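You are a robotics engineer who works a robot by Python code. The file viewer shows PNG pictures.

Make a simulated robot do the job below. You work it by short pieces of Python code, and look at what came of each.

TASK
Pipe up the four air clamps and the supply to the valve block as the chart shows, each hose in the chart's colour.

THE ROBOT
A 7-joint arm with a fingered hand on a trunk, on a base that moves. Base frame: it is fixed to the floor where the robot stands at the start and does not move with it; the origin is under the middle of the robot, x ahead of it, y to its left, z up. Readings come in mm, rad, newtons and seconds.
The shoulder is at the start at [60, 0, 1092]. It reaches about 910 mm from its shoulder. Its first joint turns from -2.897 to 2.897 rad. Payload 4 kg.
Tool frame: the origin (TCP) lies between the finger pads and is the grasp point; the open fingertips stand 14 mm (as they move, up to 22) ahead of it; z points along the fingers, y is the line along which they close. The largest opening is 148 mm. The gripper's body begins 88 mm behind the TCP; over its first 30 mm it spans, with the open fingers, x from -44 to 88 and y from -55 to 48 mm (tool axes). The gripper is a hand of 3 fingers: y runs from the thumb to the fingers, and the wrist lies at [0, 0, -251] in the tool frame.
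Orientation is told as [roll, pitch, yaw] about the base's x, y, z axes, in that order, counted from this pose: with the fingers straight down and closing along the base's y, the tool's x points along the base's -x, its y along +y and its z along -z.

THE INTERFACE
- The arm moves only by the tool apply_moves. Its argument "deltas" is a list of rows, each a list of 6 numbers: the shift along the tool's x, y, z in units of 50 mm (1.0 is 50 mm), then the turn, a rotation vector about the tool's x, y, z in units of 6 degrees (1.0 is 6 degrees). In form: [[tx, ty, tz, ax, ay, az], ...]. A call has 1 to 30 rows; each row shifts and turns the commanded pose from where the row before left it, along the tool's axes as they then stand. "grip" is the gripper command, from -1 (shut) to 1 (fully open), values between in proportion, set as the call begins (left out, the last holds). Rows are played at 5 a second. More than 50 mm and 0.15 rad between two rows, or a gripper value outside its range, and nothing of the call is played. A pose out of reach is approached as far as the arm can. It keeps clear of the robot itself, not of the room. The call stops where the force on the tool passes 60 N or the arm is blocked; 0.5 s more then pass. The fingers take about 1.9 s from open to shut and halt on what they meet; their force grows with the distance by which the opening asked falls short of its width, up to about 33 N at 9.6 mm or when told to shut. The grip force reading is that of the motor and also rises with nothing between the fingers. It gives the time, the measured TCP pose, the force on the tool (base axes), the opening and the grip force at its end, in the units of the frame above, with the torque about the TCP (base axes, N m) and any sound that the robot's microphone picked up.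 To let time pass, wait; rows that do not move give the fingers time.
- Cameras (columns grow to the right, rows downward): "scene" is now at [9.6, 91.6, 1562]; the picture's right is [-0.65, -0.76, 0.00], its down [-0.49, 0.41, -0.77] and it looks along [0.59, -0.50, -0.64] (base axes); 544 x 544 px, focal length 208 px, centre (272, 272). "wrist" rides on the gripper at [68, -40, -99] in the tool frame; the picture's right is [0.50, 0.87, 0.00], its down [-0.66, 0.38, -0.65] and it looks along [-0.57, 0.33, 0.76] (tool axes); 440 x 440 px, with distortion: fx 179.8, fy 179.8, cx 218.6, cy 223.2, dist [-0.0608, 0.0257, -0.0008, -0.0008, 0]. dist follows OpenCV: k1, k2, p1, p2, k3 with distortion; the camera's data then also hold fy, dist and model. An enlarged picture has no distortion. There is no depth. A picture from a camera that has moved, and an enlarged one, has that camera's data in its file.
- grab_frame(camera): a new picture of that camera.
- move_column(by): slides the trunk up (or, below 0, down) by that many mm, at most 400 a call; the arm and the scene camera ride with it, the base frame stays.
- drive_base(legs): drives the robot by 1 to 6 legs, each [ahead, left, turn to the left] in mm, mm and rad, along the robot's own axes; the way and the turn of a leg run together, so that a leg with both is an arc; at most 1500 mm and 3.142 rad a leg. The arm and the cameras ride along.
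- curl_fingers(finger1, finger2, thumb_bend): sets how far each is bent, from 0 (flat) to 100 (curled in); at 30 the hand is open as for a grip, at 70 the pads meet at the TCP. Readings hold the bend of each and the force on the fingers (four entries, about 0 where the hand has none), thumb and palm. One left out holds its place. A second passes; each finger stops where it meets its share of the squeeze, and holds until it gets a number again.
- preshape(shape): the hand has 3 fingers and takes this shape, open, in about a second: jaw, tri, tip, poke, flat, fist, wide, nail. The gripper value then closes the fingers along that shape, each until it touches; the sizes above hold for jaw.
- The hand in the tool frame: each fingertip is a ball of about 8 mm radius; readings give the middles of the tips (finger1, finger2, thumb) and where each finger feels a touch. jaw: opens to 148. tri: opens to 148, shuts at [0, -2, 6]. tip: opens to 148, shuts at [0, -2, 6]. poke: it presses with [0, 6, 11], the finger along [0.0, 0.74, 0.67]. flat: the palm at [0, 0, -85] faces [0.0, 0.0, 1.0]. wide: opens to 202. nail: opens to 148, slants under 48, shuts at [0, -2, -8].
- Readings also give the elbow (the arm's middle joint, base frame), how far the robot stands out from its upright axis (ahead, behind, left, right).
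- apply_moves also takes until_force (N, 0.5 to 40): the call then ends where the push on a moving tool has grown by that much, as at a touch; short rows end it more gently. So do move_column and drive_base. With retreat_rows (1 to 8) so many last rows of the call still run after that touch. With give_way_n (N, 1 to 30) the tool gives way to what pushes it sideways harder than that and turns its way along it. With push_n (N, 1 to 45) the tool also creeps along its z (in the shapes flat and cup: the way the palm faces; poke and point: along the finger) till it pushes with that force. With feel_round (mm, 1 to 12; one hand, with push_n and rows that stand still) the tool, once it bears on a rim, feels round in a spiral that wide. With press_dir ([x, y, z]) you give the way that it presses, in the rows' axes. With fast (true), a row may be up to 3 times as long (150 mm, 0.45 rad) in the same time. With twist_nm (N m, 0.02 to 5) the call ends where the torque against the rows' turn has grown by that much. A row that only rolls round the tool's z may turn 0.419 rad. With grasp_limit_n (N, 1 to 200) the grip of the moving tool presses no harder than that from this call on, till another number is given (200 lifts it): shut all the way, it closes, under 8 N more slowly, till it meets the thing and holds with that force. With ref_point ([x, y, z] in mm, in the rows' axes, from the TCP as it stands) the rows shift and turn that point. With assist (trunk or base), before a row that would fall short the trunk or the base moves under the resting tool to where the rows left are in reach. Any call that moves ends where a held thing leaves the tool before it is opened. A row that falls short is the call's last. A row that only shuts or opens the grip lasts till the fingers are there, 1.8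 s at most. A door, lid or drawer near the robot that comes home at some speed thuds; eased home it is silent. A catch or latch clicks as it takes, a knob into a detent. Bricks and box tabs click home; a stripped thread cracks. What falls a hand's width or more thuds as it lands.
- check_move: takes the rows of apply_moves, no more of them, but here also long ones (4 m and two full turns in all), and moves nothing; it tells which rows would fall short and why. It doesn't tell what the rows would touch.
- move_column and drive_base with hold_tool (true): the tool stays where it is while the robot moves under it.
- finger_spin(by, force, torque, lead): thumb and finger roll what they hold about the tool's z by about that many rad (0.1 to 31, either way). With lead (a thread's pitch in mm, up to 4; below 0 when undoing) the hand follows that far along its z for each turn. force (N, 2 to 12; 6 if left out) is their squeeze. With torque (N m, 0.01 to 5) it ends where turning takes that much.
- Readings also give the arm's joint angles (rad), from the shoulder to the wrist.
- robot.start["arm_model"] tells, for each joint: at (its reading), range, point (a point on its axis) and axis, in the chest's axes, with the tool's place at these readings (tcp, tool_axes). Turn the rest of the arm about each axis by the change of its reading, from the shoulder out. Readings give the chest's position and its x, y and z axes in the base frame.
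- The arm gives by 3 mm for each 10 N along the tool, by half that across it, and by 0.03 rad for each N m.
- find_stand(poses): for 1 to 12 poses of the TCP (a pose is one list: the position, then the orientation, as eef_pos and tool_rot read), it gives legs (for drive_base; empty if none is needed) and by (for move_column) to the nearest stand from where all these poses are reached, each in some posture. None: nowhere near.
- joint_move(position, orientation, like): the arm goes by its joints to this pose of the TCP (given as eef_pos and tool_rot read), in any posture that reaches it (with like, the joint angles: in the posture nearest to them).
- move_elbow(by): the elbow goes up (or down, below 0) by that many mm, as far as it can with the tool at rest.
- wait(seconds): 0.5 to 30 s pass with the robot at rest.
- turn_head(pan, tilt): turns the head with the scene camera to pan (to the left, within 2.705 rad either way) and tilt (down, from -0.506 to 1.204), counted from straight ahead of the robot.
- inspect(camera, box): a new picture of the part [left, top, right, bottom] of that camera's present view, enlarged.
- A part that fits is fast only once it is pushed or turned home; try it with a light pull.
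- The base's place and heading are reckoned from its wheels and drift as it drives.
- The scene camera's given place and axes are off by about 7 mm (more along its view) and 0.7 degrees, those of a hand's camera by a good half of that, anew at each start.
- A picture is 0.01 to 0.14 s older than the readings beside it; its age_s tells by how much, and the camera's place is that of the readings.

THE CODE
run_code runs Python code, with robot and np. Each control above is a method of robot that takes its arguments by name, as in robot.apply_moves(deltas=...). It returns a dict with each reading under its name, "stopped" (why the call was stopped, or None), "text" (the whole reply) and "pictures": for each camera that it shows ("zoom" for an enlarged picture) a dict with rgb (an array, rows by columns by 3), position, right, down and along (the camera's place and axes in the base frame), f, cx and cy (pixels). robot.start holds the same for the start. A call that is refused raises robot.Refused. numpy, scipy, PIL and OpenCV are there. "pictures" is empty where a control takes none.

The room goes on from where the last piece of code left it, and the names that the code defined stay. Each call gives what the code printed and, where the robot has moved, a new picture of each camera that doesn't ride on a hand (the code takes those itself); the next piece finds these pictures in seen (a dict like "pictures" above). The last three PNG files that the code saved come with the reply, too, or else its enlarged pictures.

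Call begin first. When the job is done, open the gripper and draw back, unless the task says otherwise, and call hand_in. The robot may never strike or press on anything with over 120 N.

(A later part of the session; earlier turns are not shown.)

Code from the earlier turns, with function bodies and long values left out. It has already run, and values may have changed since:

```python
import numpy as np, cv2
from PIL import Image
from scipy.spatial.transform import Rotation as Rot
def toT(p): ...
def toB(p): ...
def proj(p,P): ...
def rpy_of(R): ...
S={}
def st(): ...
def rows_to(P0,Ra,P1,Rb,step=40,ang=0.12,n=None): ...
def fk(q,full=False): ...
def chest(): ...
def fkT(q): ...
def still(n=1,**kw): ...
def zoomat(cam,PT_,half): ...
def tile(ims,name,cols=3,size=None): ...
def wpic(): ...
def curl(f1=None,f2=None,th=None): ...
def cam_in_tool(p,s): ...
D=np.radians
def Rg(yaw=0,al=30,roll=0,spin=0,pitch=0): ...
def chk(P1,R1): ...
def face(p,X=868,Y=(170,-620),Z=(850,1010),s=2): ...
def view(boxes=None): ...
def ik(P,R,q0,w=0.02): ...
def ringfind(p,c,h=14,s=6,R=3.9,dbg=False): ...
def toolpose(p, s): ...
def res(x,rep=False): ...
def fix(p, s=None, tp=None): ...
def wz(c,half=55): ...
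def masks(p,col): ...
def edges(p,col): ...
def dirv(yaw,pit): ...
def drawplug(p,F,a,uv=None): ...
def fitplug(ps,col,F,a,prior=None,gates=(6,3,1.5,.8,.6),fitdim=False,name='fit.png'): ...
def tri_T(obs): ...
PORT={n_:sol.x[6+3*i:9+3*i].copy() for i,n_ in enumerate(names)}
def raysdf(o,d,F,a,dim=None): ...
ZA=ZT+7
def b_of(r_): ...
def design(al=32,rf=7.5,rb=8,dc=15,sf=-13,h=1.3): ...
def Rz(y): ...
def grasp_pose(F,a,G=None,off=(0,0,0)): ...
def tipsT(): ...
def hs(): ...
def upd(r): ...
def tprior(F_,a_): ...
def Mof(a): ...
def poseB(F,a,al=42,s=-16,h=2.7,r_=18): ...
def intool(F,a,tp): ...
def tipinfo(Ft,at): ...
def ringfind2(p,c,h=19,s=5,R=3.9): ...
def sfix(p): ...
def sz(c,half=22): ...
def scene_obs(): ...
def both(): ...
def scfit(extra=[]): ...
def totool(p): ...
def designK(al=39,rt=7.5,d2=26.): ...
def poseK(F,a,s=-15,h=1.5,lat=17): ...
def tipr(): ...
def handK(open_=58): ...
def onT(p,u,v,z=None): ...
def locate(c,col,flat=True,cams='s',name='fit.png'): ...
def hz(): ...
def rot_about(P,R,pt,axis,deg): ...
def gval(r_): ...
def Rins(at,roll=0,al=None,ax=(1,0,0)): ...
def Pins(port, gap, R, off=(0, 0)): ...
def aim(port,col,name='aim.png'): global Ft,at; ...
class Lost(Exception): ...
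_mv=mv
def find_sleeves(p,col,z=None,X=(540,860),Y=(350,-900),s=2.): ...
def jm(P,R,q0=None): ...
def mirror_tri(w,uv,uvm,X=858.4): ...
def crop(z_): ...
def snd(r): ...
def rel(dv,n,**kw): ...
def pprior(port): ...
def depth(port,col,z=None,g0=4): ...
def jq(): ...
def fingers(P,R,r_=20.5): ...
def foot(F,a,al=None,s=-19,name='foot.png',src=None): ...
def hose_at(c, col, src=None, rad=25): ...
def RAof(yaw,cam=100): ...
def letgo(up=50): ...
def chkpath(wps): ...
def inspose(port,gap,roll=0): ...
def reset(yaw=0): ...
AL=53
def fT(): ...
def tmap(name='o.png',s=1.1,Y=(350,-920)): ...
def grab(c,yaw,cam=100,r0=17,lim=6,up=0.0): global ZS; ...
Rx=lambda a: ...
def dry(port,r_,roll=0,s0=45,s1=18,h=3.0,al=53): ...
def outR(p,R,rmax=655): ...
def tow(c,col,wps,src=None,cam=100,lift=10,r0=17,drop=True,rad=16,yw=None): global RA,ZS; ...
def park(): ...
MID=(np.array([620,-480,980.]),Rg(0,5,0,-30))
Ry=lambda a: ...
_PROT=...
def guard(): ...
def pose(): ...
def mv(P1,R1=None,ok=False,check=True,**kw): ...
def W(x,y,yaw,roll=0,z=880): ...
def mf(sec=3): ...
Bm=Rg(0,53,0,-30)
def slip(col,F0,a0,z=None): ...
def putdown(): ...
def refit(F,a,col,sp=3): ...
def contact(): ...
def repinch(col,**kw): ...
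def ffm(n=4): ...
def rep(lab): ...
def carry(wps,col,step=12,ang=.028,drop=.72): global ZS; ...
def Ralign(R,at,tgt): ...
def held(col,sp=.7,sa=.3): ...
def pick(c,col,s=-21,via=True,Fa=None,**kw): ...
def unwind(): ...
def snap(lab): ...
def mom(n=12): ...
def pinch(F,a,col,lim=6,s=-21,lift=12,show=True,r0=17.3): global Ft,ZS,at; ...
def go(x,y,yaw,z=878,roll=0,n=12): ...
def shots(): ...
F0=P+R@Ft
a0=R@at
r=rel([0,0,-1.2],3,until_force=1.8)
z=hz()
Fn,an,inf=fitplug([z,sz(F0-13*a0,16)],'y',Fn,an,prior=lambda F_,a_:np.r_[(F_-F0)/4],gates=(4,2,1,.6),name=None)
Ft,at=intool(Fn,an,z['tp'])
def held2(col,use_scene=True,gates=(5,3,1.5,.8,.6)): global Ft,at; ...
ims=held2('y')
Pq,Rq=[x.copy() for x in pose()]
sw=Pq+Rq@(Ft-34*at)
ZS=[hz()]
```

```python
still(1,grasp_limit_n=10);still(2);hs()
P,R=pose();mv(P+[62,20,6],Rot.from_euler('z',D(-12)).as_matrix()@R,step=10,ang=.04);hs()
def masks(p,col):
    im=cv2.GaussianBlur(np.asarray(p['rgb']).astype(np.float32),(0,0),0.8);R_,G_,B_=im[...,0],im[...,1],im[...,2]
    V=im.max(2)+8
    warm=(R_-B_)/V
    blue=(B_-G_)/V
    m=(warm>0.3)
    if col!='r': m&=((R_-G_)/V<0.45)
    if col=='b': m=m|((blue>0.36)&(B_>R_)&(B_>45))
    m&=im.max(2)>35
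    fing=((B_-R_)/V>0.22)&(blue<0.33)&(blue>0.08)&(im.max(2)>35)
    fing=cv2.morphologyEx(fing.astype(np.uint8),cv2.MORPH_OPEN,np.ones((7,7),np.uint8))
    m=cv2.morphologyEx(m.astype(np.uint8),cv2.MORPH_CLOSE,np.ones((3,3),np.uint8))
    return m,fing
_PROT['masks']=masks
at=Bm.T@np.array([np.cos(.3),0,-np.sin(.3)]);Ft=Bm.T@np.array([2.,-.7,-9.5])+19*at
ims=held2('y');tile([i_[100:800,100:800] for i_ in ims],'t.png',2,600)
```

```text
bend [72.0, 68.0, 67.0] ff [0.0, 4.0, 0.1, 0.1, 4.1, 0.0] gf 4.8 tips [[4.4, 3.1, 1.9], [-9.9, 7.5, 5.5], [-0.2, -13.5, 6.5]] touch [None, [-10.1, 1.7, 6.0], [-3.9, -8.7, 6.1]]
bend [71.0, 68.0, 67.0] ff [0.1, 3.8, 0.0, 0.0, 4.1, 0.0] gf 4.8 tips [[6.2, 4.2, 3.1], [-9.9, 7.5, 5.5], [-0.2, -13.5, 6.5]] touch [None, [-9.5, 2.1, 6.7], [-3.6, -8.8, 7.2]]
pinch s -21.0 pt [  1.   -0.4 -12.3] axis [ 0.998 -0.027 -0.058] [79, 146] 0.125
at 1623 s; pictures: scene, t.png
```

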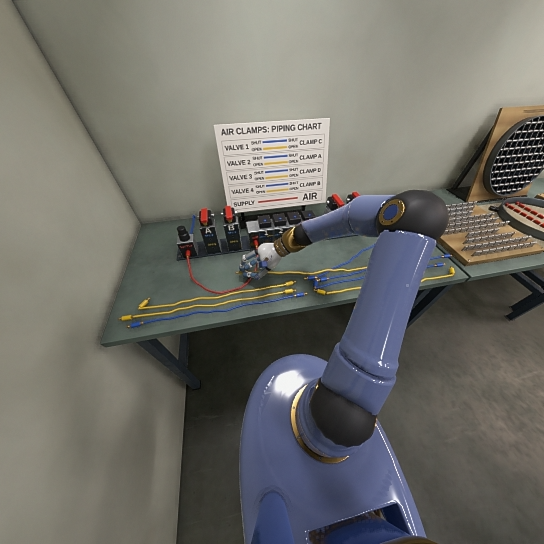

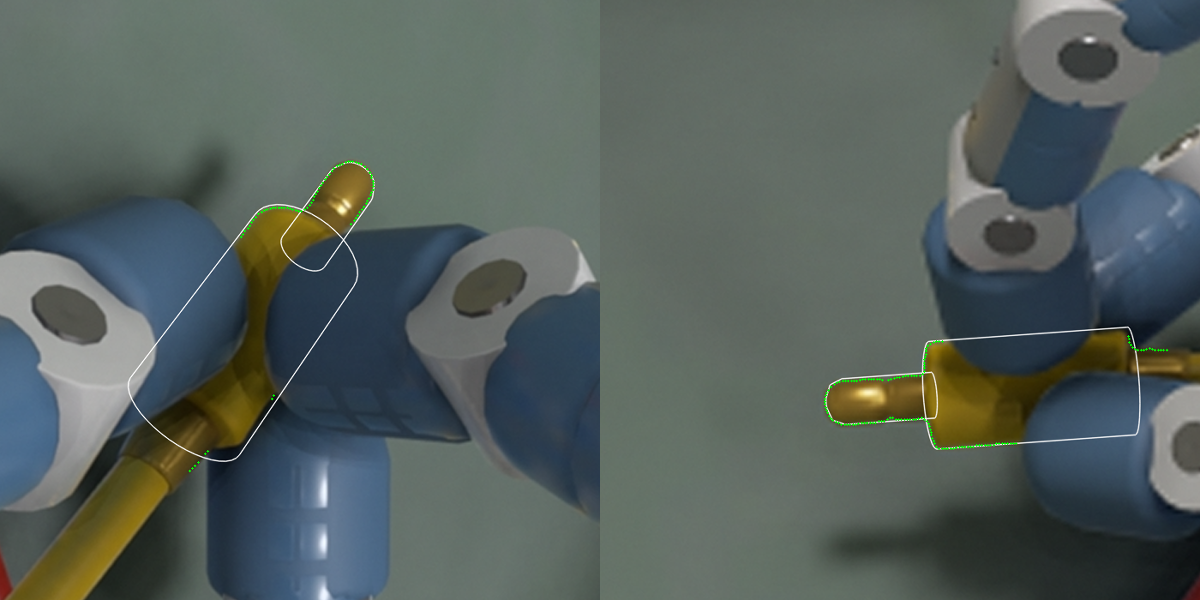

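```python
Fl,al_=locate([654,-250],'y',name='fit.png');cl=Fl-13*al_;print(cl)
def plugpose(c,yaw,pitch=0,s=-20,roll=0):
    ax=dirv(D(yaw),D(pitch));R=Ralign(Rg(yaw,AL,roll,-30),at,ax);return np.array(c,float)-R@(Ft+s*at),R
P,R=pose();print(P+R@(Ft-20*at))
ZS=[]
for c,y_ in [((700,-170,884),88),((cl[0],cl[1]+3,874),98)]:
    mv(*plugpose(c,y_),step=10,ang=.035);print(mom(8));ZS.append(hz())
tile([z_['rgb'] for z_ in ZS]+[sz(cl,22)['rgb']],'t.png',3,440)
```

```text
plug [ 651.1 -258.9  846.7] yaw -81.8 pitch -0.0 [192] 0.132
[ 649.252 -246.043  846.728]
[715.652 -96.777 868.907]
{'Mz': 5, 'Mp': 6, 'F': [0.0, 0.1, -0.2], 'ff': 3.5}
{'Mz': 14, 'Mp': 7, 'F': [0.1, -0.1, 0.0], 'ff': 3.2}
at 1632 s; pictures: scene, fit.png, t.png
```

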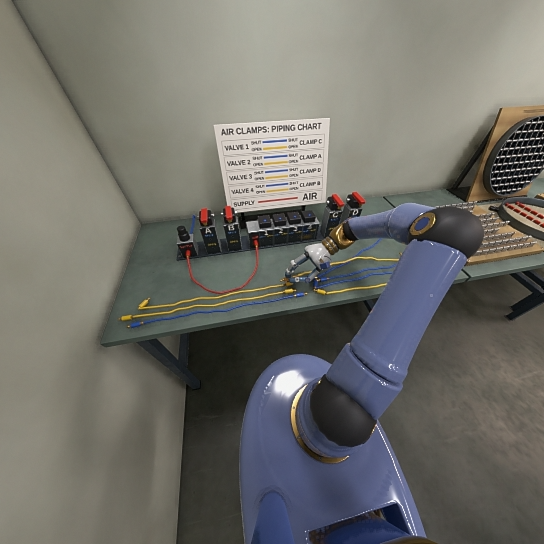

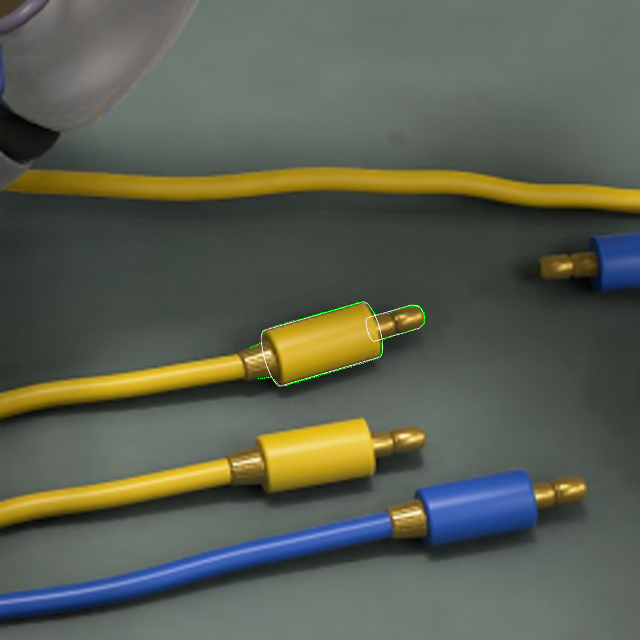

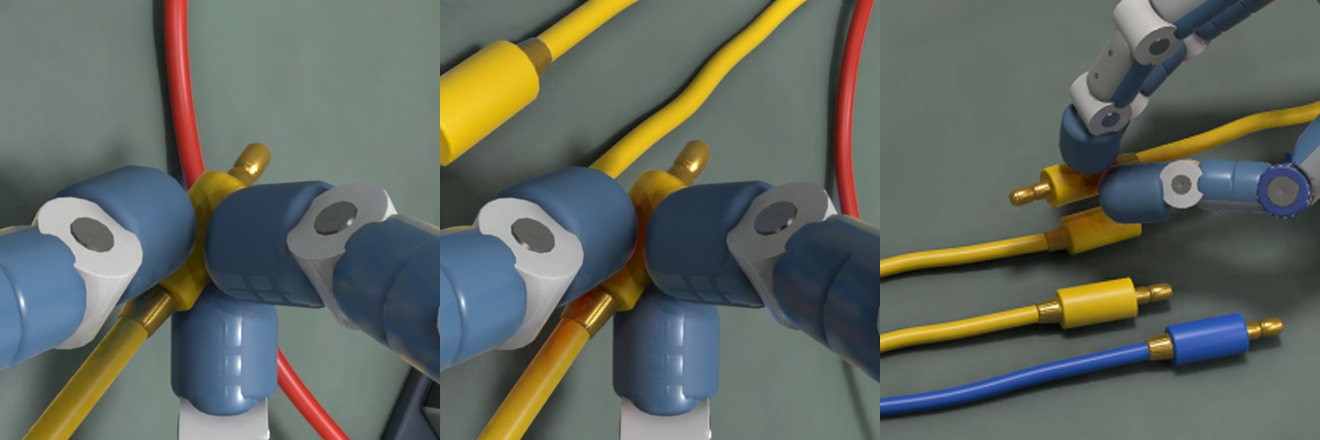

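```python
mv(*plugpose((cl[0],cl[1]-1,866),102),step=4,ang=.035,until_force=3);still(1);P,R=pose();print((P+R@(Ft-20*at)).round(1))
r=rel([0,0,-12],8,until_force=1.8);P,R=pose();c=P+R@(Ft-20*at);print('rest',c.round(1),c[2]-ZA,fT(),S['finger forces'],S.get('touch'));ZS=[hz(),sz(cl,14)]
F0=P+R@Ft;a0=R@at
still(1,grip=gval(17.4),grasp_limit_n=200)
r=rel([0,0,-9],5,until_force=2);still(1);print('lowered',(pose()[0]-P).round(1),bool(r['stopped']),fT(),S['finger forces'],S.get('touch'),(tipsT()[:,2]-ZA).round(1));ZS+=[hz(),sz(cl,14)]
tile([z_['rgb'] for z_ in ZS],'t.png',4,350)
```

```text
[ 646.4 -244.3  865.5]
rest [ 647.2 -247.2  861. ] 14.34777330813381 [-0.   0.1  0.7] [0.0, 4.8, 0.0, 0.0, 4.6, 0.1] [None, [-7.6, 4.4, 6.1], [-3.9, -7.5, 6.9]]
lowered [ 1.2  0.2 -8.6] False [-0.4 -0.1  0.6] [0.4, 0.1, 0.1, 0.0, 0.0, 0.0] [[10.5, 6.2, 10.4], None, None] [29.8  7.1  7.1]
at 1638 s; pictures: scene, t.png
```

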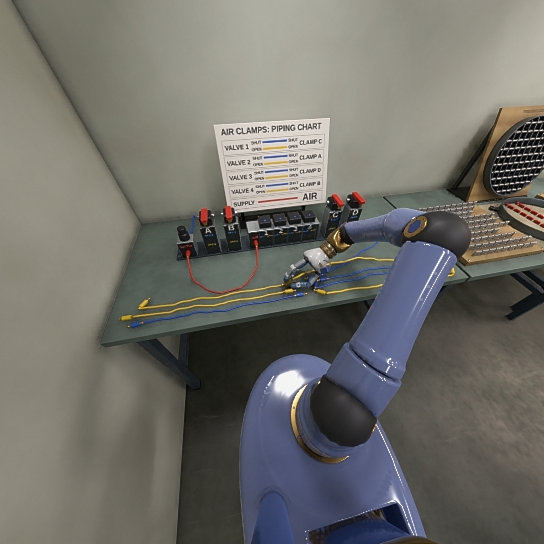

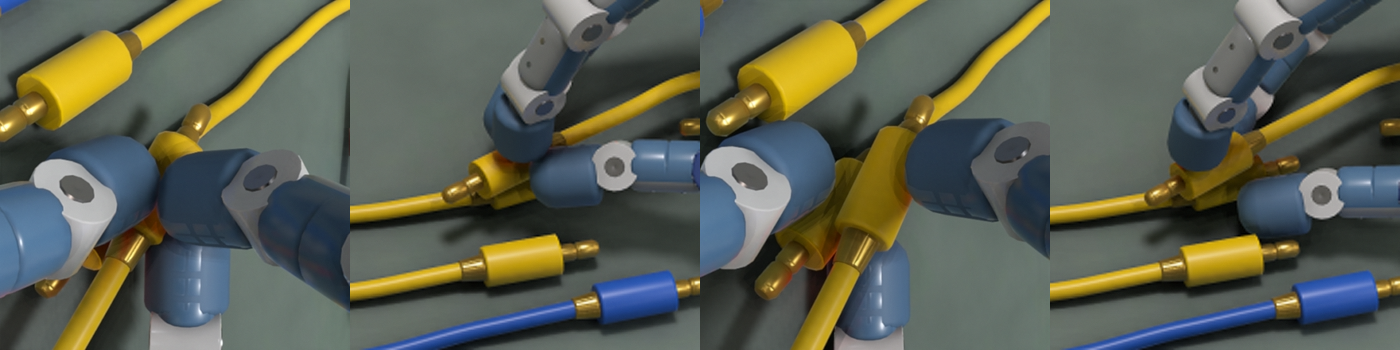

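```python
rel([0,0,1.5],2)
still(1,grip=gval(13),grasp_limit_n=4);still(2);hs();ZS=[hz(),sz(cl,14)]
rel([4,0,10],4)
for g_,l_ in [(10,8),(8,14),(8,22)]:
    still(1,grip=gval(g_),grasp_limit_n=l_);still(3);hs();ZS+=[hz(),sz(cl+[4,0,20],14)]
    if S['finger forces'][1]<1: break
tile([z_['rgb'] for z_ in ZS],'t.png',4,350)
```

```text
bend [67.0, 67.0, 65.0] ff [1.8, 1.8, 0.0, 0.0, 2.0, 0.0] gf 3.8 tips [[12.1, 7.3, 5.7], [-12.5, 6.8, 5.2], [-0.1, -15.6, 5.4]] touch [[7.6, 3.2, 7.8], [-7.7, 3.2, 3.3], [-1.0, -7.3, 4.1]]
bend [68.0, 68.0, 65.0] ff [3.9, 5.2, 0.0, 0.0, 5.9, 0.0] gf 8.3 tips [[9.9, 6.4, 5.0], [-11.5, 6.1, 4.0], [0.1, -13.7, 5.0]] touch [[7.0, 2.5, 6.3], [-7.5, 2.7, 2.7], [0.0, -7.8, 3.9]]
bend [69.0, 68.0, 66.0] ff [8.2, 10.0, 0.1, 0.0, 11.4, 0.1] gf 13.9 tips [[10.5, 6.3, 4.0], [-10.5, 6.4, 4.0], [-0.4, -12.9, 3.4]] touch [[6.9, 2.6, 6.9], [-6.3, 3.0, 2.8], [0.2, -8.7, 3.4]]
bend [69.0, 69.0, 66.0] ff [14.1, 17.1, 0.0, 0.0, 18.4, 0.0] gf 21.5 tips [[9.5, 6.4, 4.5], [-10.4, 6.0, 3.9], [-0.4, -12.9, 3.4]] touch [[7.3, 3.3, 7.0], [-6.8, 2.1, 2.0], [0.0, -8.5, 4.0]]
at 1645 s; pictures: scene, t.png
```

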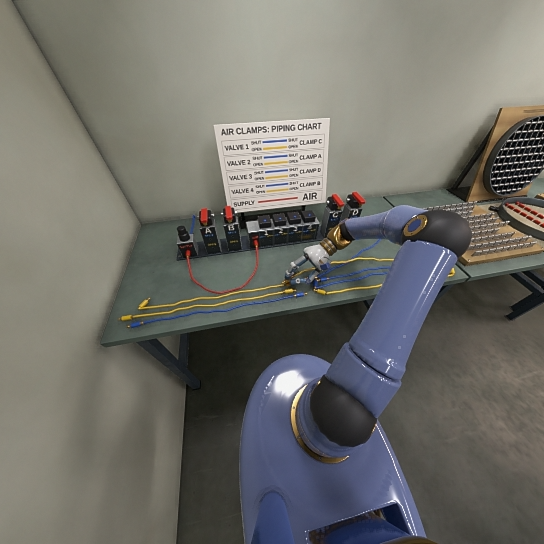

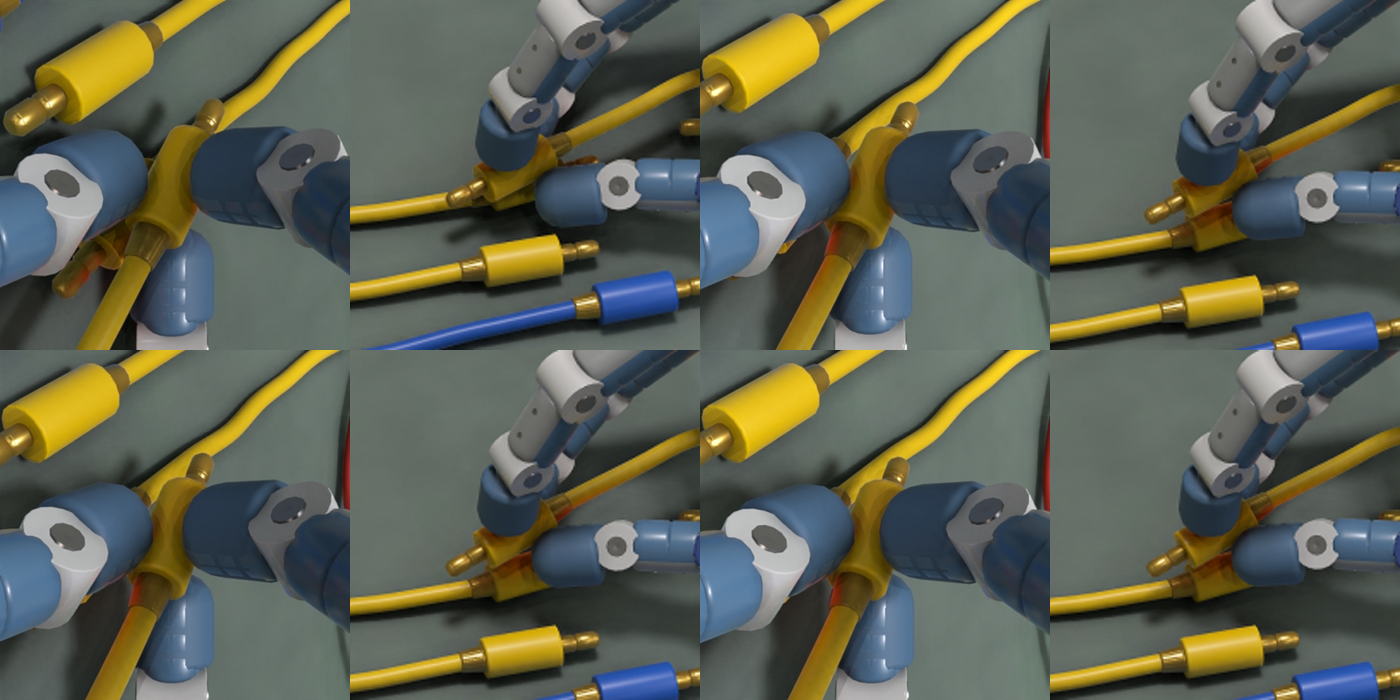

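```python
P,R=pose();mv(P+[75,45,16],Rot.from_euler('z',D(-18)).as_matrix()@R,step=10,ang=.04);hs()
at=Bm.T@dirv(D(8),D(-15));Ft=np.array([0,-1.,4.5])+15*at
def held2(col,use_scene=True,gates=(5,3,1.5,.8,.6),sa=.4):
    global Ft,at
    z=hz();P,R=z['tp'];F0=P+R@Ft;a0=R@at;ps=[z]+([sz(F0-8*a0,14)] if use_scene else [])
    t=S.get('touch');T_=np.array([x for x in t if x]) if t else None
    def pr(F_,a_):
        r_=[(F_-F0)/6,(a_-a0)/sa]
        if T_ is not None:
            d=P+T_@R.T-F_;r_.append((np.linalg.norm(d-np.outer(d@a_,a_),axis=1)-7)/.8)
        return np.concatenate(r_)
    Fn,an,inf=fitplug(ps,col,F0,a0,prior=pr,gates=gates,name=None)
    Ft,at=intool(Fn,an,(P,R));print('contacts s',((T_-Ft)@at).round(1),'Ft',Ft.round(1),'axis',(Bm@at).round(3),'tilt to z',round(np.degrees(np.arccos(at[2])),1),inf['n'],inf['rms']);return inf['ims']
ims=held2('y')
Pq,Rq=[x.copy() for x in pose()];sw=Pq+Rq@(Ft-34*at);ZS=[]
for k in (-45,0):
    Q=Rot.from_euler('z',D(k)).as_matrix();_mv(sw+Q@(Pq-sw),Q@Rq,step=12,ang=.06);print(k,mom(10),S['finger forces']);ZS.append(hz())
    if S['finger forces'][1]<2: break
ims+=held2('y')
tile([i_[100:800,100:800] for i_ in ims]+[z_['rgb'][50:400,50:400] for z_ in ZS],'t.png',3,440)
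```

```text
bend [69.0, 69.0, 66.0] ff [14.4, 17.2, 0.0, 0.0, 20.1, 0.0] gf 21.6 tips [[11.0, 4.8, 3.8], [-11.4, 6.6, 4.1], [-0.4, -12.9, 3.4]] touch [[5.8, 1.5, 7.0], [-6.9, 3.3, 2.9], [0.3, -8.9, 4.1]]
contacts s [-14.5 -22.3 -20.4] Ft [ 5.   0.9 22.8] axis [ 0.957  0.053 -0.284] tilt to z 20.7 [89, 137] 0.145
-45 {'Mz': 13, 'Mp': 9, 'F': [0.2, -0.2, -0.1], 'ff': 18.9} [14.9, 17.3, 0.0, 0.0, 21.4, 0.0]
0 {'Mz': -3, 'Mp': 18, 'F': [-0.3, -0.2, -0.6], 'ff': 19.2} [14.9, 18.0, 0.0, 0.1, 21.0, 0.0]
contacts s [-15.8 -20.7 -20.1] Ft [ 3.8  0.3 22.1] axis [ 0.912  0.03  -0.408] tilt to z 13.0 [81, 129] 0.148
at 1665 s; pictures: scene, t.png
```

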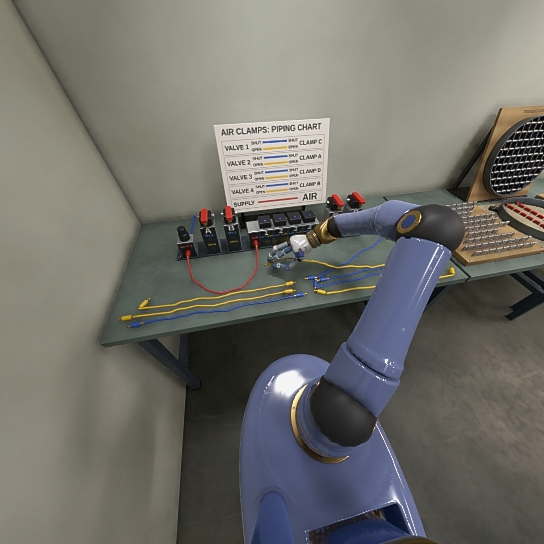

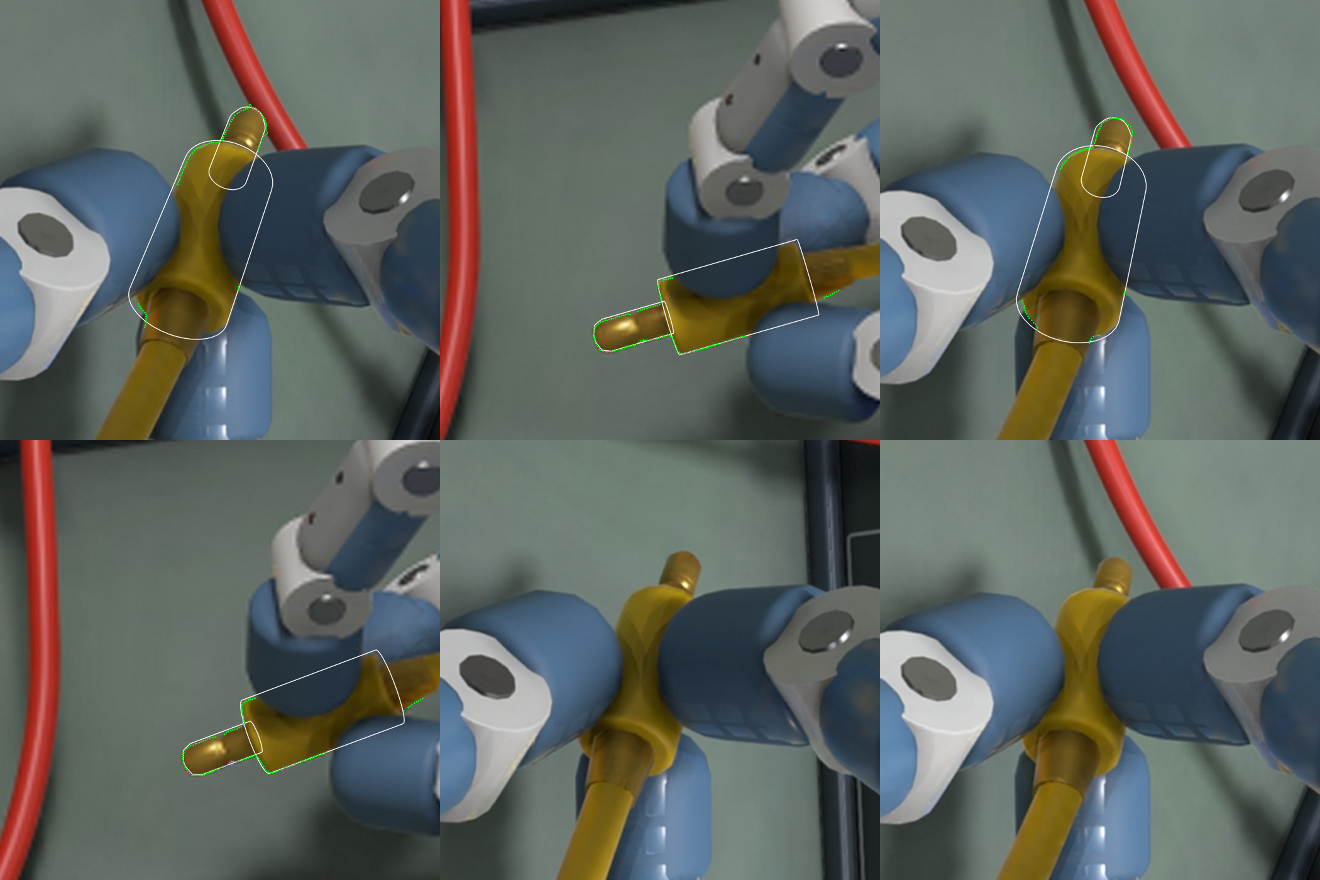

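```python
def TP_(x,y,z,yaw,pitch=0,roll=0):   # F of the held plug at x,y,z; its axis at yaw,pitch
    al=90-np.degrees(np.arccos(at[2]));R=Ralign(Rg(yaw,al+pitch,roll,-30),at,dirv(D(yaw),D(pitch)));return np.array([x,y,z],float)-R@Ft,R
P,R=pose();print(P+R@Ft,R@at)
wps=[TP_(715,-120,900,85,-12),TP_(700,40,905,80,-10),TP_(740,70,905,55,-8),TP_(790,35,905,25,-5),TP_(815,12.4,903,0,0)]
print(chkpath(wps+[TP_(858,12.4,878,0,0)]))
ZS=[]
try:
    for P1,R1 in wps:
        mv(P1,R1,step=14,ang=.05);m=mom(5);print(P1.round(0),m,S['finger forces'][0],S['joint angles'],toT(S['elbow']).round(0));ZS.append(hz())
finally: shots()
ims=held2('y',use_scene=False);w=wpic();tile([ims[0][100:800,100:800],w['rgb']],'o.png',2,600)
```

```text
[ 729.048 -184.118  880.064] [ 0.046  0.935 -0.352]
every row is in reach
[ 714. -142.  906.] {'Mz': -8, 'Mp': 18, 'F': [-0.3, -0.2, -0.5], 'ff': 19.3} 15.0 [0.901, 0.801, 0.805, 1.841, 0.712, 0.984, -1.138] [ 429. -416. 1210.]
[697.  18. 910.] {'Mz': 0, 'Mp': 7, 'F': [0.1, -0.2, 0.1], 'ff': 19.3} 15.5 [0.77, 0.855, 1.051, 2.066, 1.061, 0.496, -1.288] [ 465. -391. 1203.]
[728.  52. 910.] {'Mz': -14, 'Mp': 19, 'F': [-0.0, -0.0, -0.7], 'ff': 19.2} 16.1 [0.815, 1.689, 1.648, 2.25, 0.756, -0.702, -1.267] [ 507. -451.  960.]
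[770.  25. 909.] {'Mz': 14, 'Mp': 6, 'F': [-0.3, 0.0, -0.3], 'ff': 19.0} 16.7 [0.609, 1.768, 1.655, 2.281, 0.283, -1.333, -0.819] [ 541. -391.  929.]
[793.  11. 905.] {'Mz': 12, 'Mp': 5, 'F': [0.2, -0.1, -0.5], 'ff': 18.6} 18.1 [0.337, 1.733, 1.574, 2.112, 0.072, -1.813, -0.553] [ 574. -302.  938.]
contacts s [-16.6 -22.6 -19.8] Ft [ 8.2 -0.9 21.1] axis [ 0.936  0.192 -0.296] tilt to z 22.3 [48] 0.162
at 1696 s; pictures: scene, t.png, o.png
```

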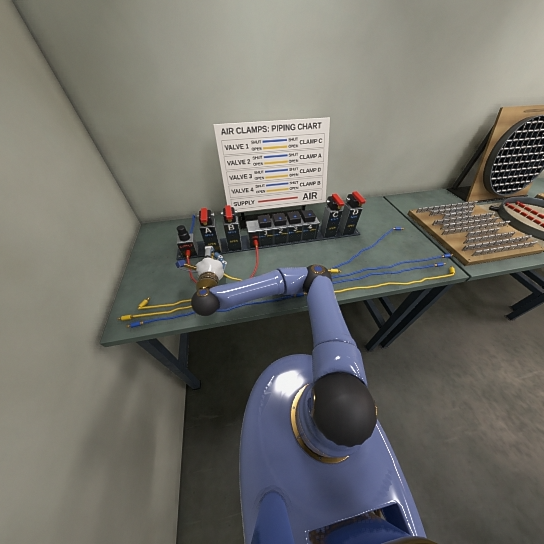

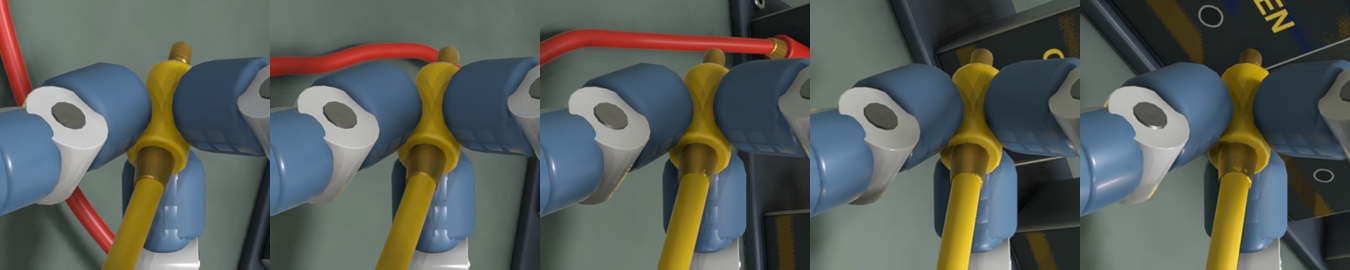

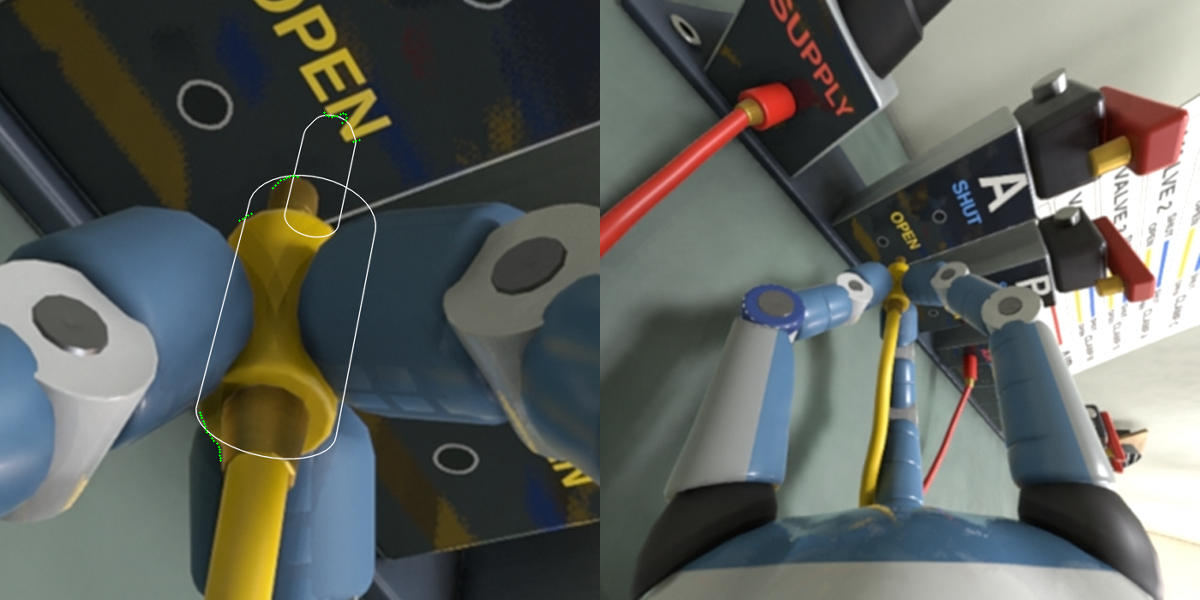

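```python
r=upd(robot.move_elbow(by=250));print(r['stopped'],toT(S['elbow']).round(0),S['joint angles'],pose()[0])
at=np.array([.05,.03,1.]);at/=np.linalg.norm(at);Ft=np.array([1,-.8,23.])
ims=held2('y',gates=(2.5,1.5,.8,.6),sa=.2);tile([i_[100:800,100:800] for i_ in ims],'t.png',2,600)
```

```text
None [ 527. -210. 1186.] [0.038, 0.885, 0.895, 2.11, 0.661, -1.459, 0.314] [792.386  11.157 904.9  ]
contacts s [-18.5 -20.  -19. ] Ft [ 1.2 -0.3 23. ] axis [ 0.854  0.02  -0.52 ] tilt to z 5.8 [68, 6] 0.128
at 1703 s; pictures: scene, t.png
```

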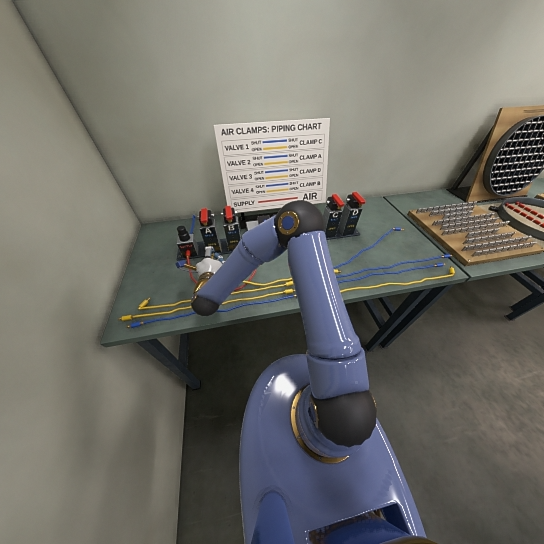

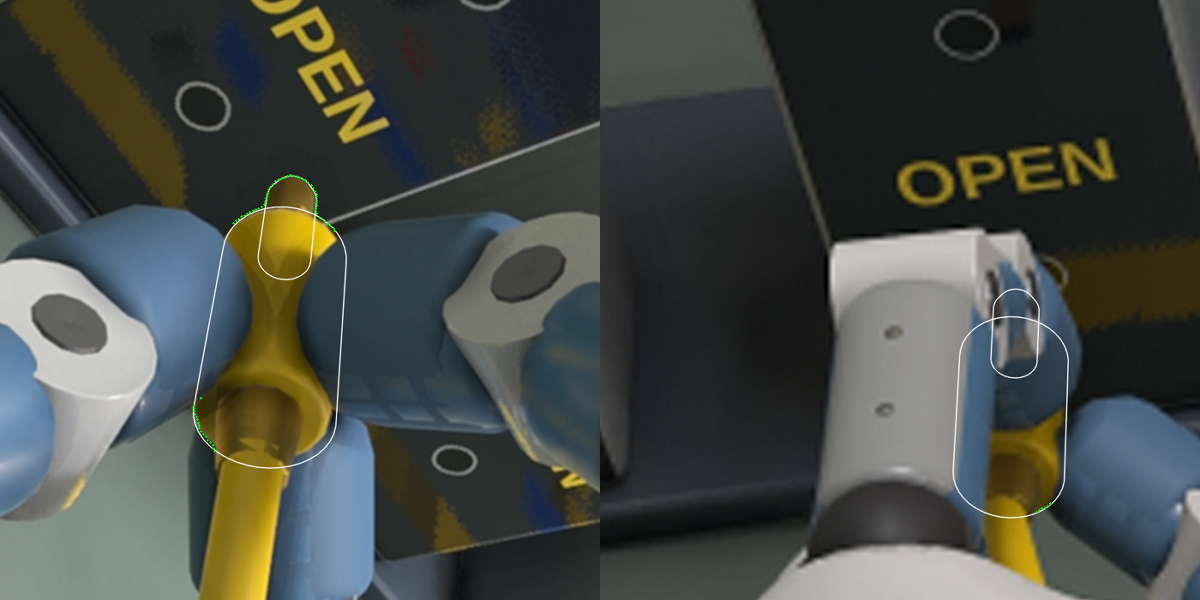

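```python
RI=Ralign(Rg(0,77,0,-30),at,dirv(0,D(-7)));print(RI[:,2])
r=mv(Pins('AO',16,RI)+[0,0,14],RI,step=6,ang=.03,until_force=4);print(r['stopped'],fT())
r=mv(Pins('AO',14,RI),RI,step=3,until_force=3);print(r['stopped'],fT(),S['finger forces'],toT(S['elbow']).round(0))
if not r['stopped']:
    r=mv(Pins('AO',5,RI),RI,step=3,until_force=3);print(r['stopped'],fT())
def aim(port,col,name='aim.png'):
    global Ft,at
    im=held2(col,use_scene=False,gates=(1.5,.8,.6),sa=.06)[0];w=hz();P,R=w['tp']
    f=ringfind(w,PORT[port],h=8);tip=P+R@(Ft+14*at)
    u=proj(w,toB(PORT[port]))*2;cv2.drawMarker(im,(int(u[0]),int(u[1])),(255,0,255),cv2.MARKER_CROSS,14)
    print('tip-port',(tip-PORT[port]).round(1),'axis',(R@at).round(3),'ring',None if f is None else ((f[0]-PORT[port]).round(1),round(f[1],2)))
    if name: Image.fromarray(im[60:760,100:800]).save(name)
    return tip,f
tip,f=aim('AO','y')
```

```text
[ 0.976 -0.02  -0.219]
None [-0.3 -0.   0.2]
None [ 0.1  0.8 -0.3] [17.9, 17.9, 0.0, 0.0, 19.1, 0.0] [ 539. -212. 1172.]
None [ 0.2 -0.6 -0.1]
contacts s [-20.2 -21.1 -20.5] Ft [ 0.7 -0.3 24.3] axis [ 0.86  -0.014 -0.51 ] tilt to z 6.4 [71] 0.121
tip-port [-3.5 -0.4  1.3] axis [ 0.994 -0.032 -0.104] ring (array([ 0. , -0.4, -0.2]), 0.7)
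at 1711 s; pictures: scene, aim.png
```

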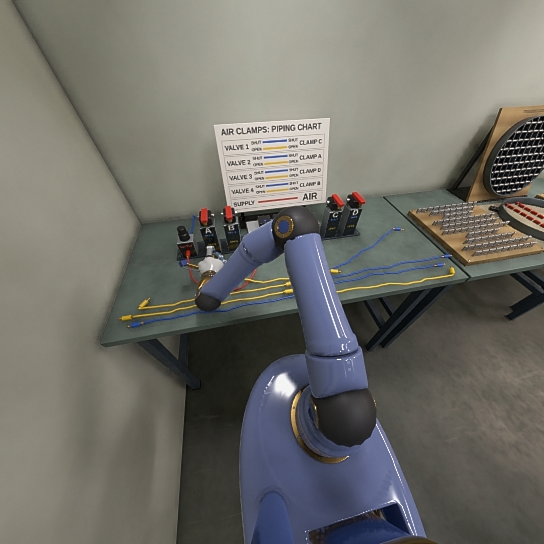

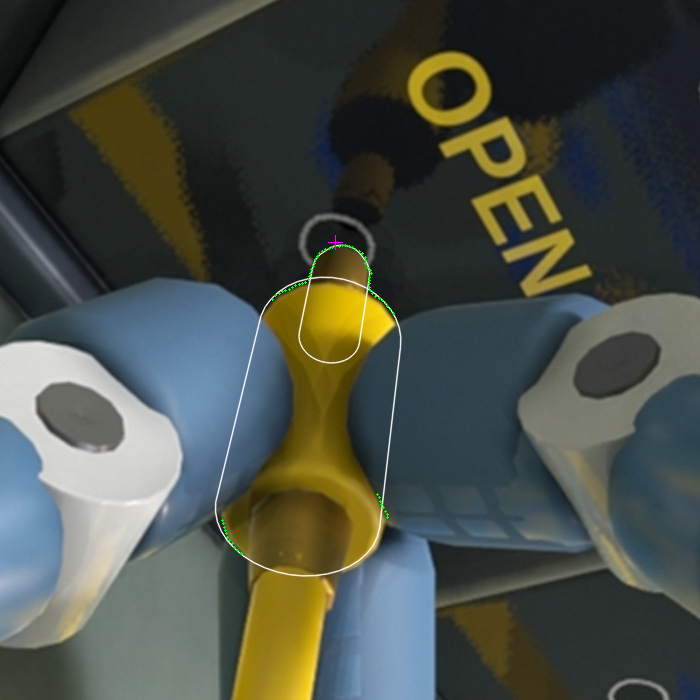

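```python
rel([0,0,-1.3],2);Pa=pose()[0].copy();ZS=[]
for d in ([3.5,0,0],[3,0,-.4],[3,-.3,-1.4],[3,-.3,-1.4],[3,0,-.3],[3,0,0],[3,0,0],[3,0,0],[2,0,0]):
    r=rel(d,3,until_force=9);sn=snd(r);still(1);print((pose()[0]-Pa).round(1),bool(r['stopped']),fT(),S['finger forces'],sn);ZS.append(hz())
    if sn or r['stopped'] or fT()[0]<-20: break
tile([z_['rgb'][40:360,60:380] for z_ in ZS[-4:]],'t.png',4,340)
```

```text
[ 2.1 -1.5 -0.9] False [ 0.1  0.5 -0.1] [17.8, 17.9, 0.0, 0.0, 19.3, 0.1] []
[ 5.7 -0.5  0.3] False [-1.  -0.9  0.3] [17.8, 18.0, 0.1, 0.1, 19.3, 0.0] []
[ 7.   0.7 -2.5] False [-2.2  0.4  1.3] [19.1, 18.5, 0.0, 0.0, 19.6, 0.0] []
[ 9.2  1.1 -2.6] False [-2.5 -0.6  1.8] [20.1, 18.9, 0.0, 0.0, 19.4, 0.0] []
[11.8 -0.7 -2.1] False [-5.7 -0.7  1.9] [20.8, 19.1, 0.0, 0.1, 19.6, 0.1] []
[13.   1.5 -3. ] False [-9.1 -0.7  1. ] [20.2, 19.9, 0.0, 0.0, 19.8, 0.0] []
[15.7  0.1 -2.5] False [-15.3  -2.8   0.1] [20.5, 21.6, 0.0, 0.0, 20.4, 0.0] []
[17.6  0.9 -3.4] False [-12.2  -1.9   3. ] [22.1, 21.5, 0.1, 0.1, 19.7, 0.1] ['heard: snap']
at 1727 s; pictures: scene, t.png
```

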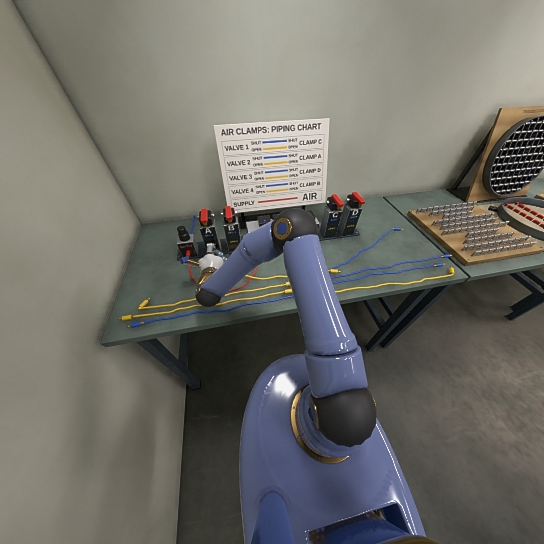

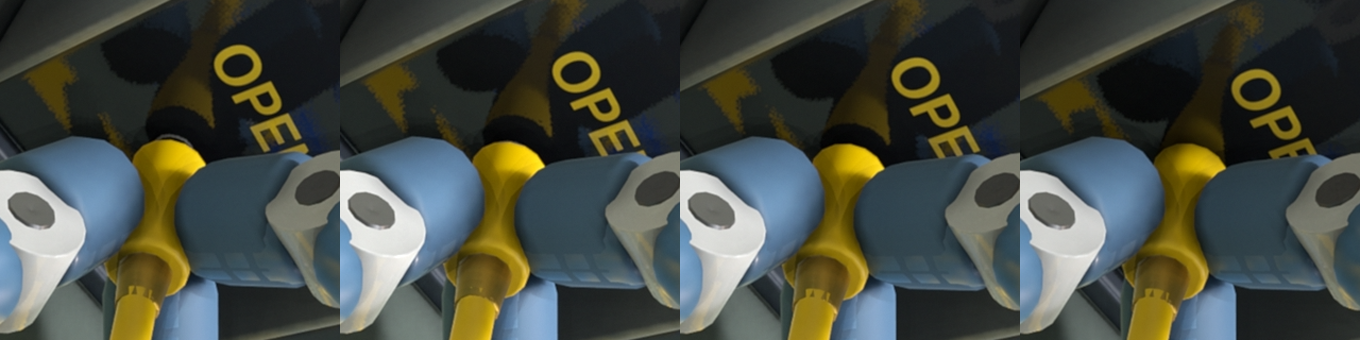

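```python
def finish(port,col,ropen=19,pull=5,back=(-22,0,35)):
    f0=fT()[0];Pa=pose()[0].copy()
    rel([min(f0,0)*.4-1,0,0],3);still(1);out=[(round(pose()[0][0]-Pa[0],1),fT()[0])]
    for i in range(5):
        if fT()[0]>pull: break
        rel([-1.6,0,0],2);still(1);out.append((round(pose()[0][0]-Pa[0],1),fT()[0]))
    print('pull (mm,N)',[(float(a_),float(b_)) for a_,b_ in out])
    rel([1.5,0,0],2);still(1,grip=gval(ropen),grasp_limit_n=200);still(1)
    r=rel([-8,0,5],3,until_force=5);still(1);z=hz();F,a,im=depth(port,col,z,.5)
    r=rel(list(back),6,until_force=6);print('back',r['stopped'],fT())
    Image.fromarray(im[60:760,100:800]).resize((500,500)).save('aim.png');return PORT[port][0]-F[0]
finish('AO','y')
mv([760,0,970],Rg(0,55,0,-30));print(toT(S['elbow']).round(0));unwind();park();zs=tmap(Y=(350,-950),s=1.0)
```

```text
pull (mm,N) [(1.2, -0.9), (0.9, 1.9), (0.7, 4.0), (-1.1, 8.9)]
gap 1.4 off [0.7 0.6] axis [ 1.    -0.009 -0.016] [122] 0.095
back None [-0.2  0.4  0.2]
[ 431. -256. 1278.]
jm [0.54 0.03 0.06 1.79 0.09 1.17 0.54] [0.808, 0.03, 0.335, 1.784, 0.077, 1.178, 0.55] None
at 1747 s; pictures: scene, aim.png, o.png
```

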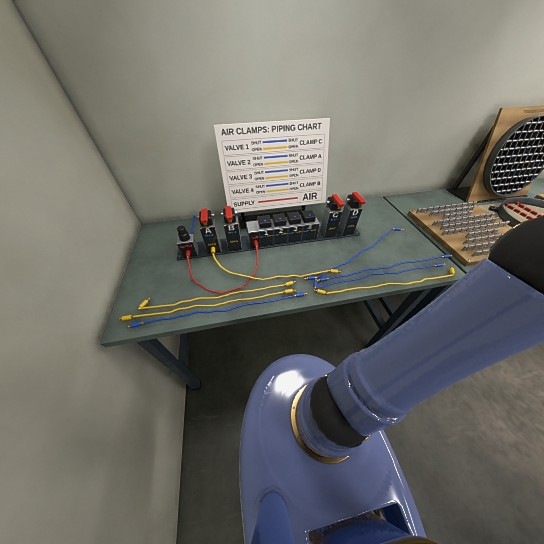

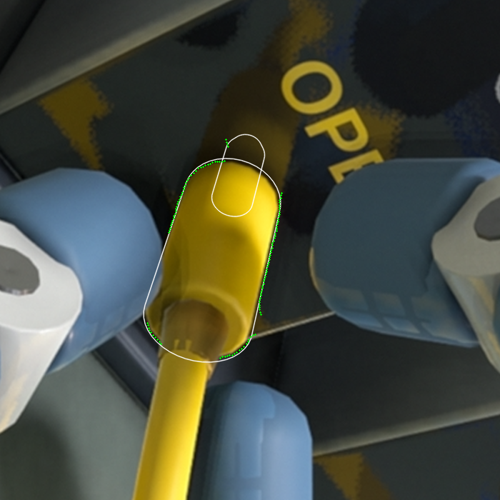

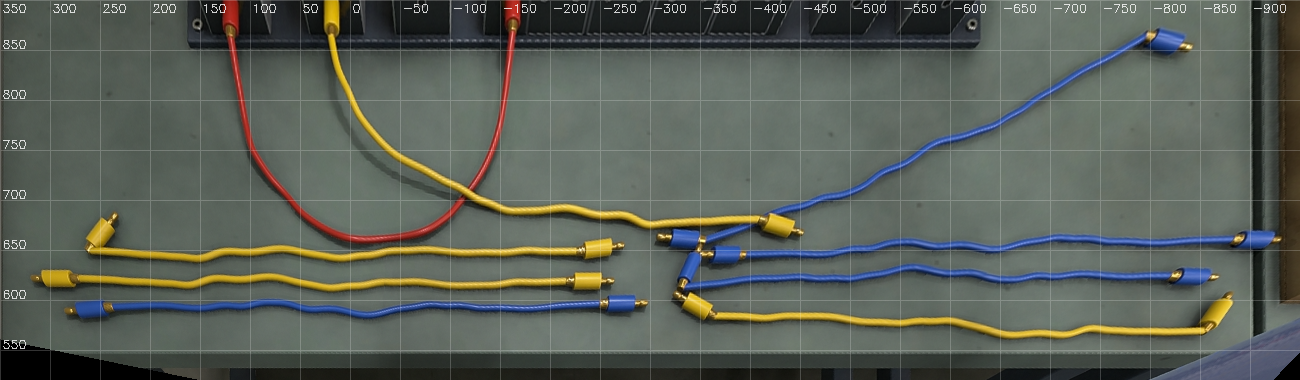

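```python
import inspect as _i, time
zs=tmap(Y=(350,-950),s=1.0)
print(PORT)
```

```text
{'SUP': array([858.398, 107.303, 878.127]), 'AO': array([858.418,  12.436, 878.18 ]), 'AS': array([858.523,  12.41 , 923.081]), 'BO': array([859.006, -72.646, 877.678]), 'BS': array([859.039, -72.64 , 922.757]), 'CO': array([ 858.471, -482.951,  877.634]), 'CS': array([ 858.505, -482.925,  922.711]), 'DO': array([ 858.197, -568.146,  877.639]), 'DS': array([ 858.287, -568.177,  922.718]), 'AIR': array([ 858.405, -157.839,  882.947]), '1S': array([ 858.479, -187.806,  882.912]), '1O': array([ 858.346, -217.793,  882.97 ]), '2S': array([ 858.284, -247.773,  882.954]), '2O': array([ 858.226, -277.765,  882.94 ]), '3S': array([ 858.138, -307.744,  882.922]), '3O': array([ 858.077, -337.752,  882.909]), '4S': array([ 857.984, -367.767,  882.908]), '4O': array([ 857.869, -397.744,  882.944])}
at 1747 s; pictures: o.png
```

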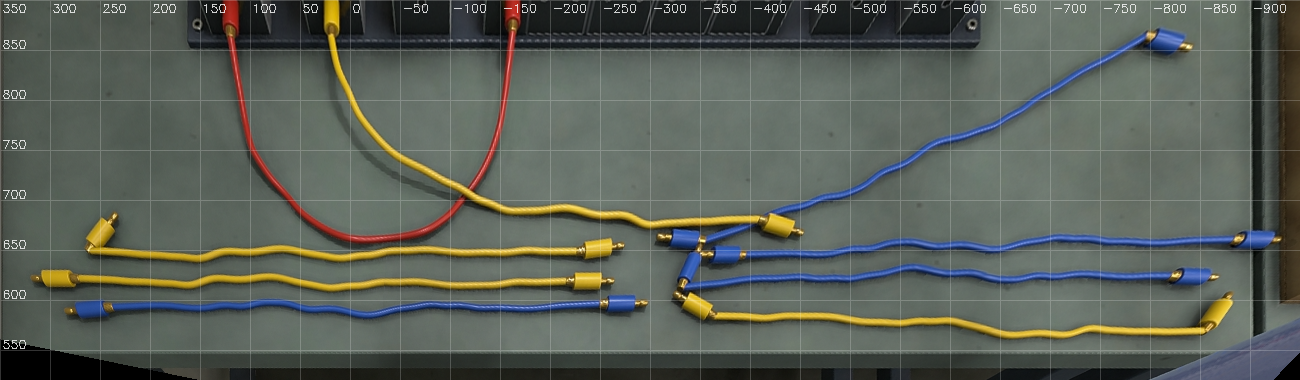

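```python
F,a=locate((672,-442),'y',name=None)
o=foot(F,a,s=-21)
P_,R_=poseB(F,a,AL,s=-21,h=2,r_=17.3)
for f in fingers(P_,R_,17.3): print(((f-F)@Mof(a)).round(1).tolist())
```

```text
plug [ 668.1 -438.8  846.7] yaw -107.9 pitch -0.0 [183] 0.128
[[-5.4, -0.0, 22.7], [-10.3, -0.0, 47.7], [-27.9, -0.0, 77.6], [-72.4, -0.0, 101.6]]
[[-21.0, -15.0, 2.0], [-41.3, -29.7, 6.6], [-70.9, -41.2, 20.6], [-108.5, -34.6, 53.7]]
[[-21.0, 15.0, 2.0], [-41.3, 29.7, 6.6], [-70.9, 41.2, 20.6], [-108.5, 34.6, 53.7]]
at 1747 s; pictures: foot.png
```

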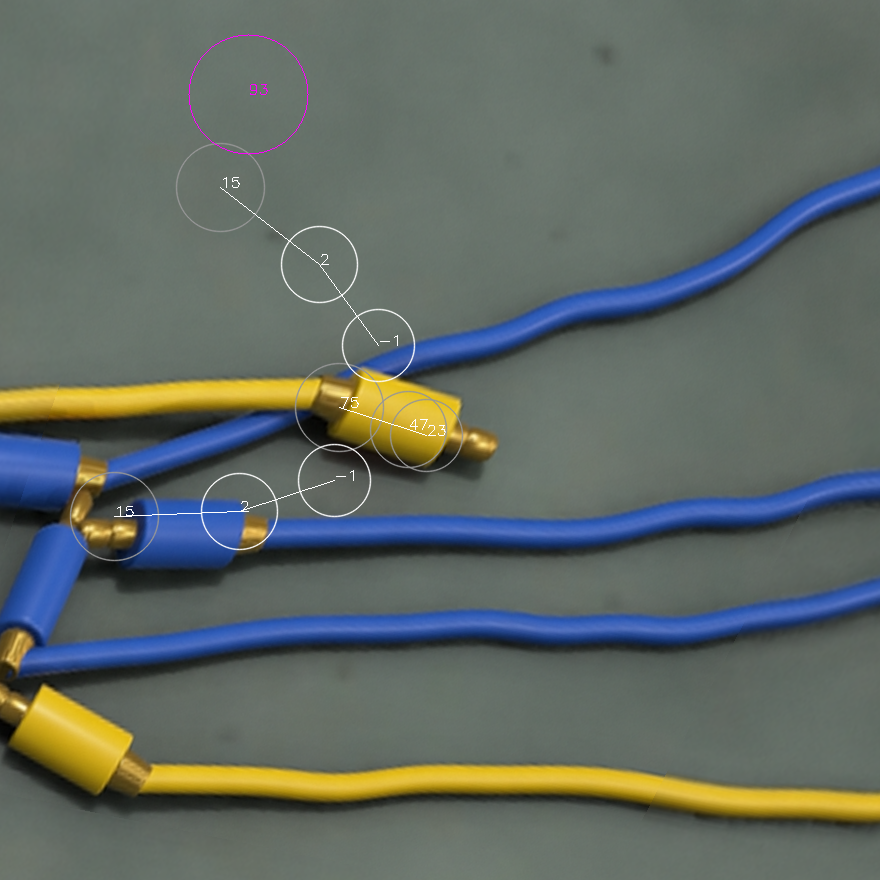

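```python
mv(*MID)
tow((707,-492),'b',[(735,-488,0,2),(762,-484,0,2)],src=zs,rad=12,lift=2,r0=16.5,cam=100)
park();zs=tmap(Y=(0,-950),s=1.4)
```

```text
hose [ 706.2 -491.7] 105.9
STOP stopped in row 8: the force on the tool changed by as much as was asked; the commanded pose now lies on the row's line, as far along as the tool got
down [1.7 0.8 1.5] [[11.3, 7.8, 15.1], None, None] [0.  0.  1.3]
bend [69.0, 70.0, 70.0] ff [2.4, 0.0, 0.1, 0.1, 0.1, 0.0] gf 5.8 tips [[6.6, 4.2, 7.6], [-6.8, 3.4, 7.4], [-0.4, -5.9, 7.1]] touch [[7.2, 4.3, 17.3], None, None]
[ 1.  -0.6  5.9] [1.5 0.3 3.6]
(735, -488, 0, 2) [-2.4 -1.5  5.1] 5.5 None
(762, -484, 0, 2) [-1.8 -0.   4.3] 5.8 None
at 1765 s; pictures: scene, t.png, o.png
```

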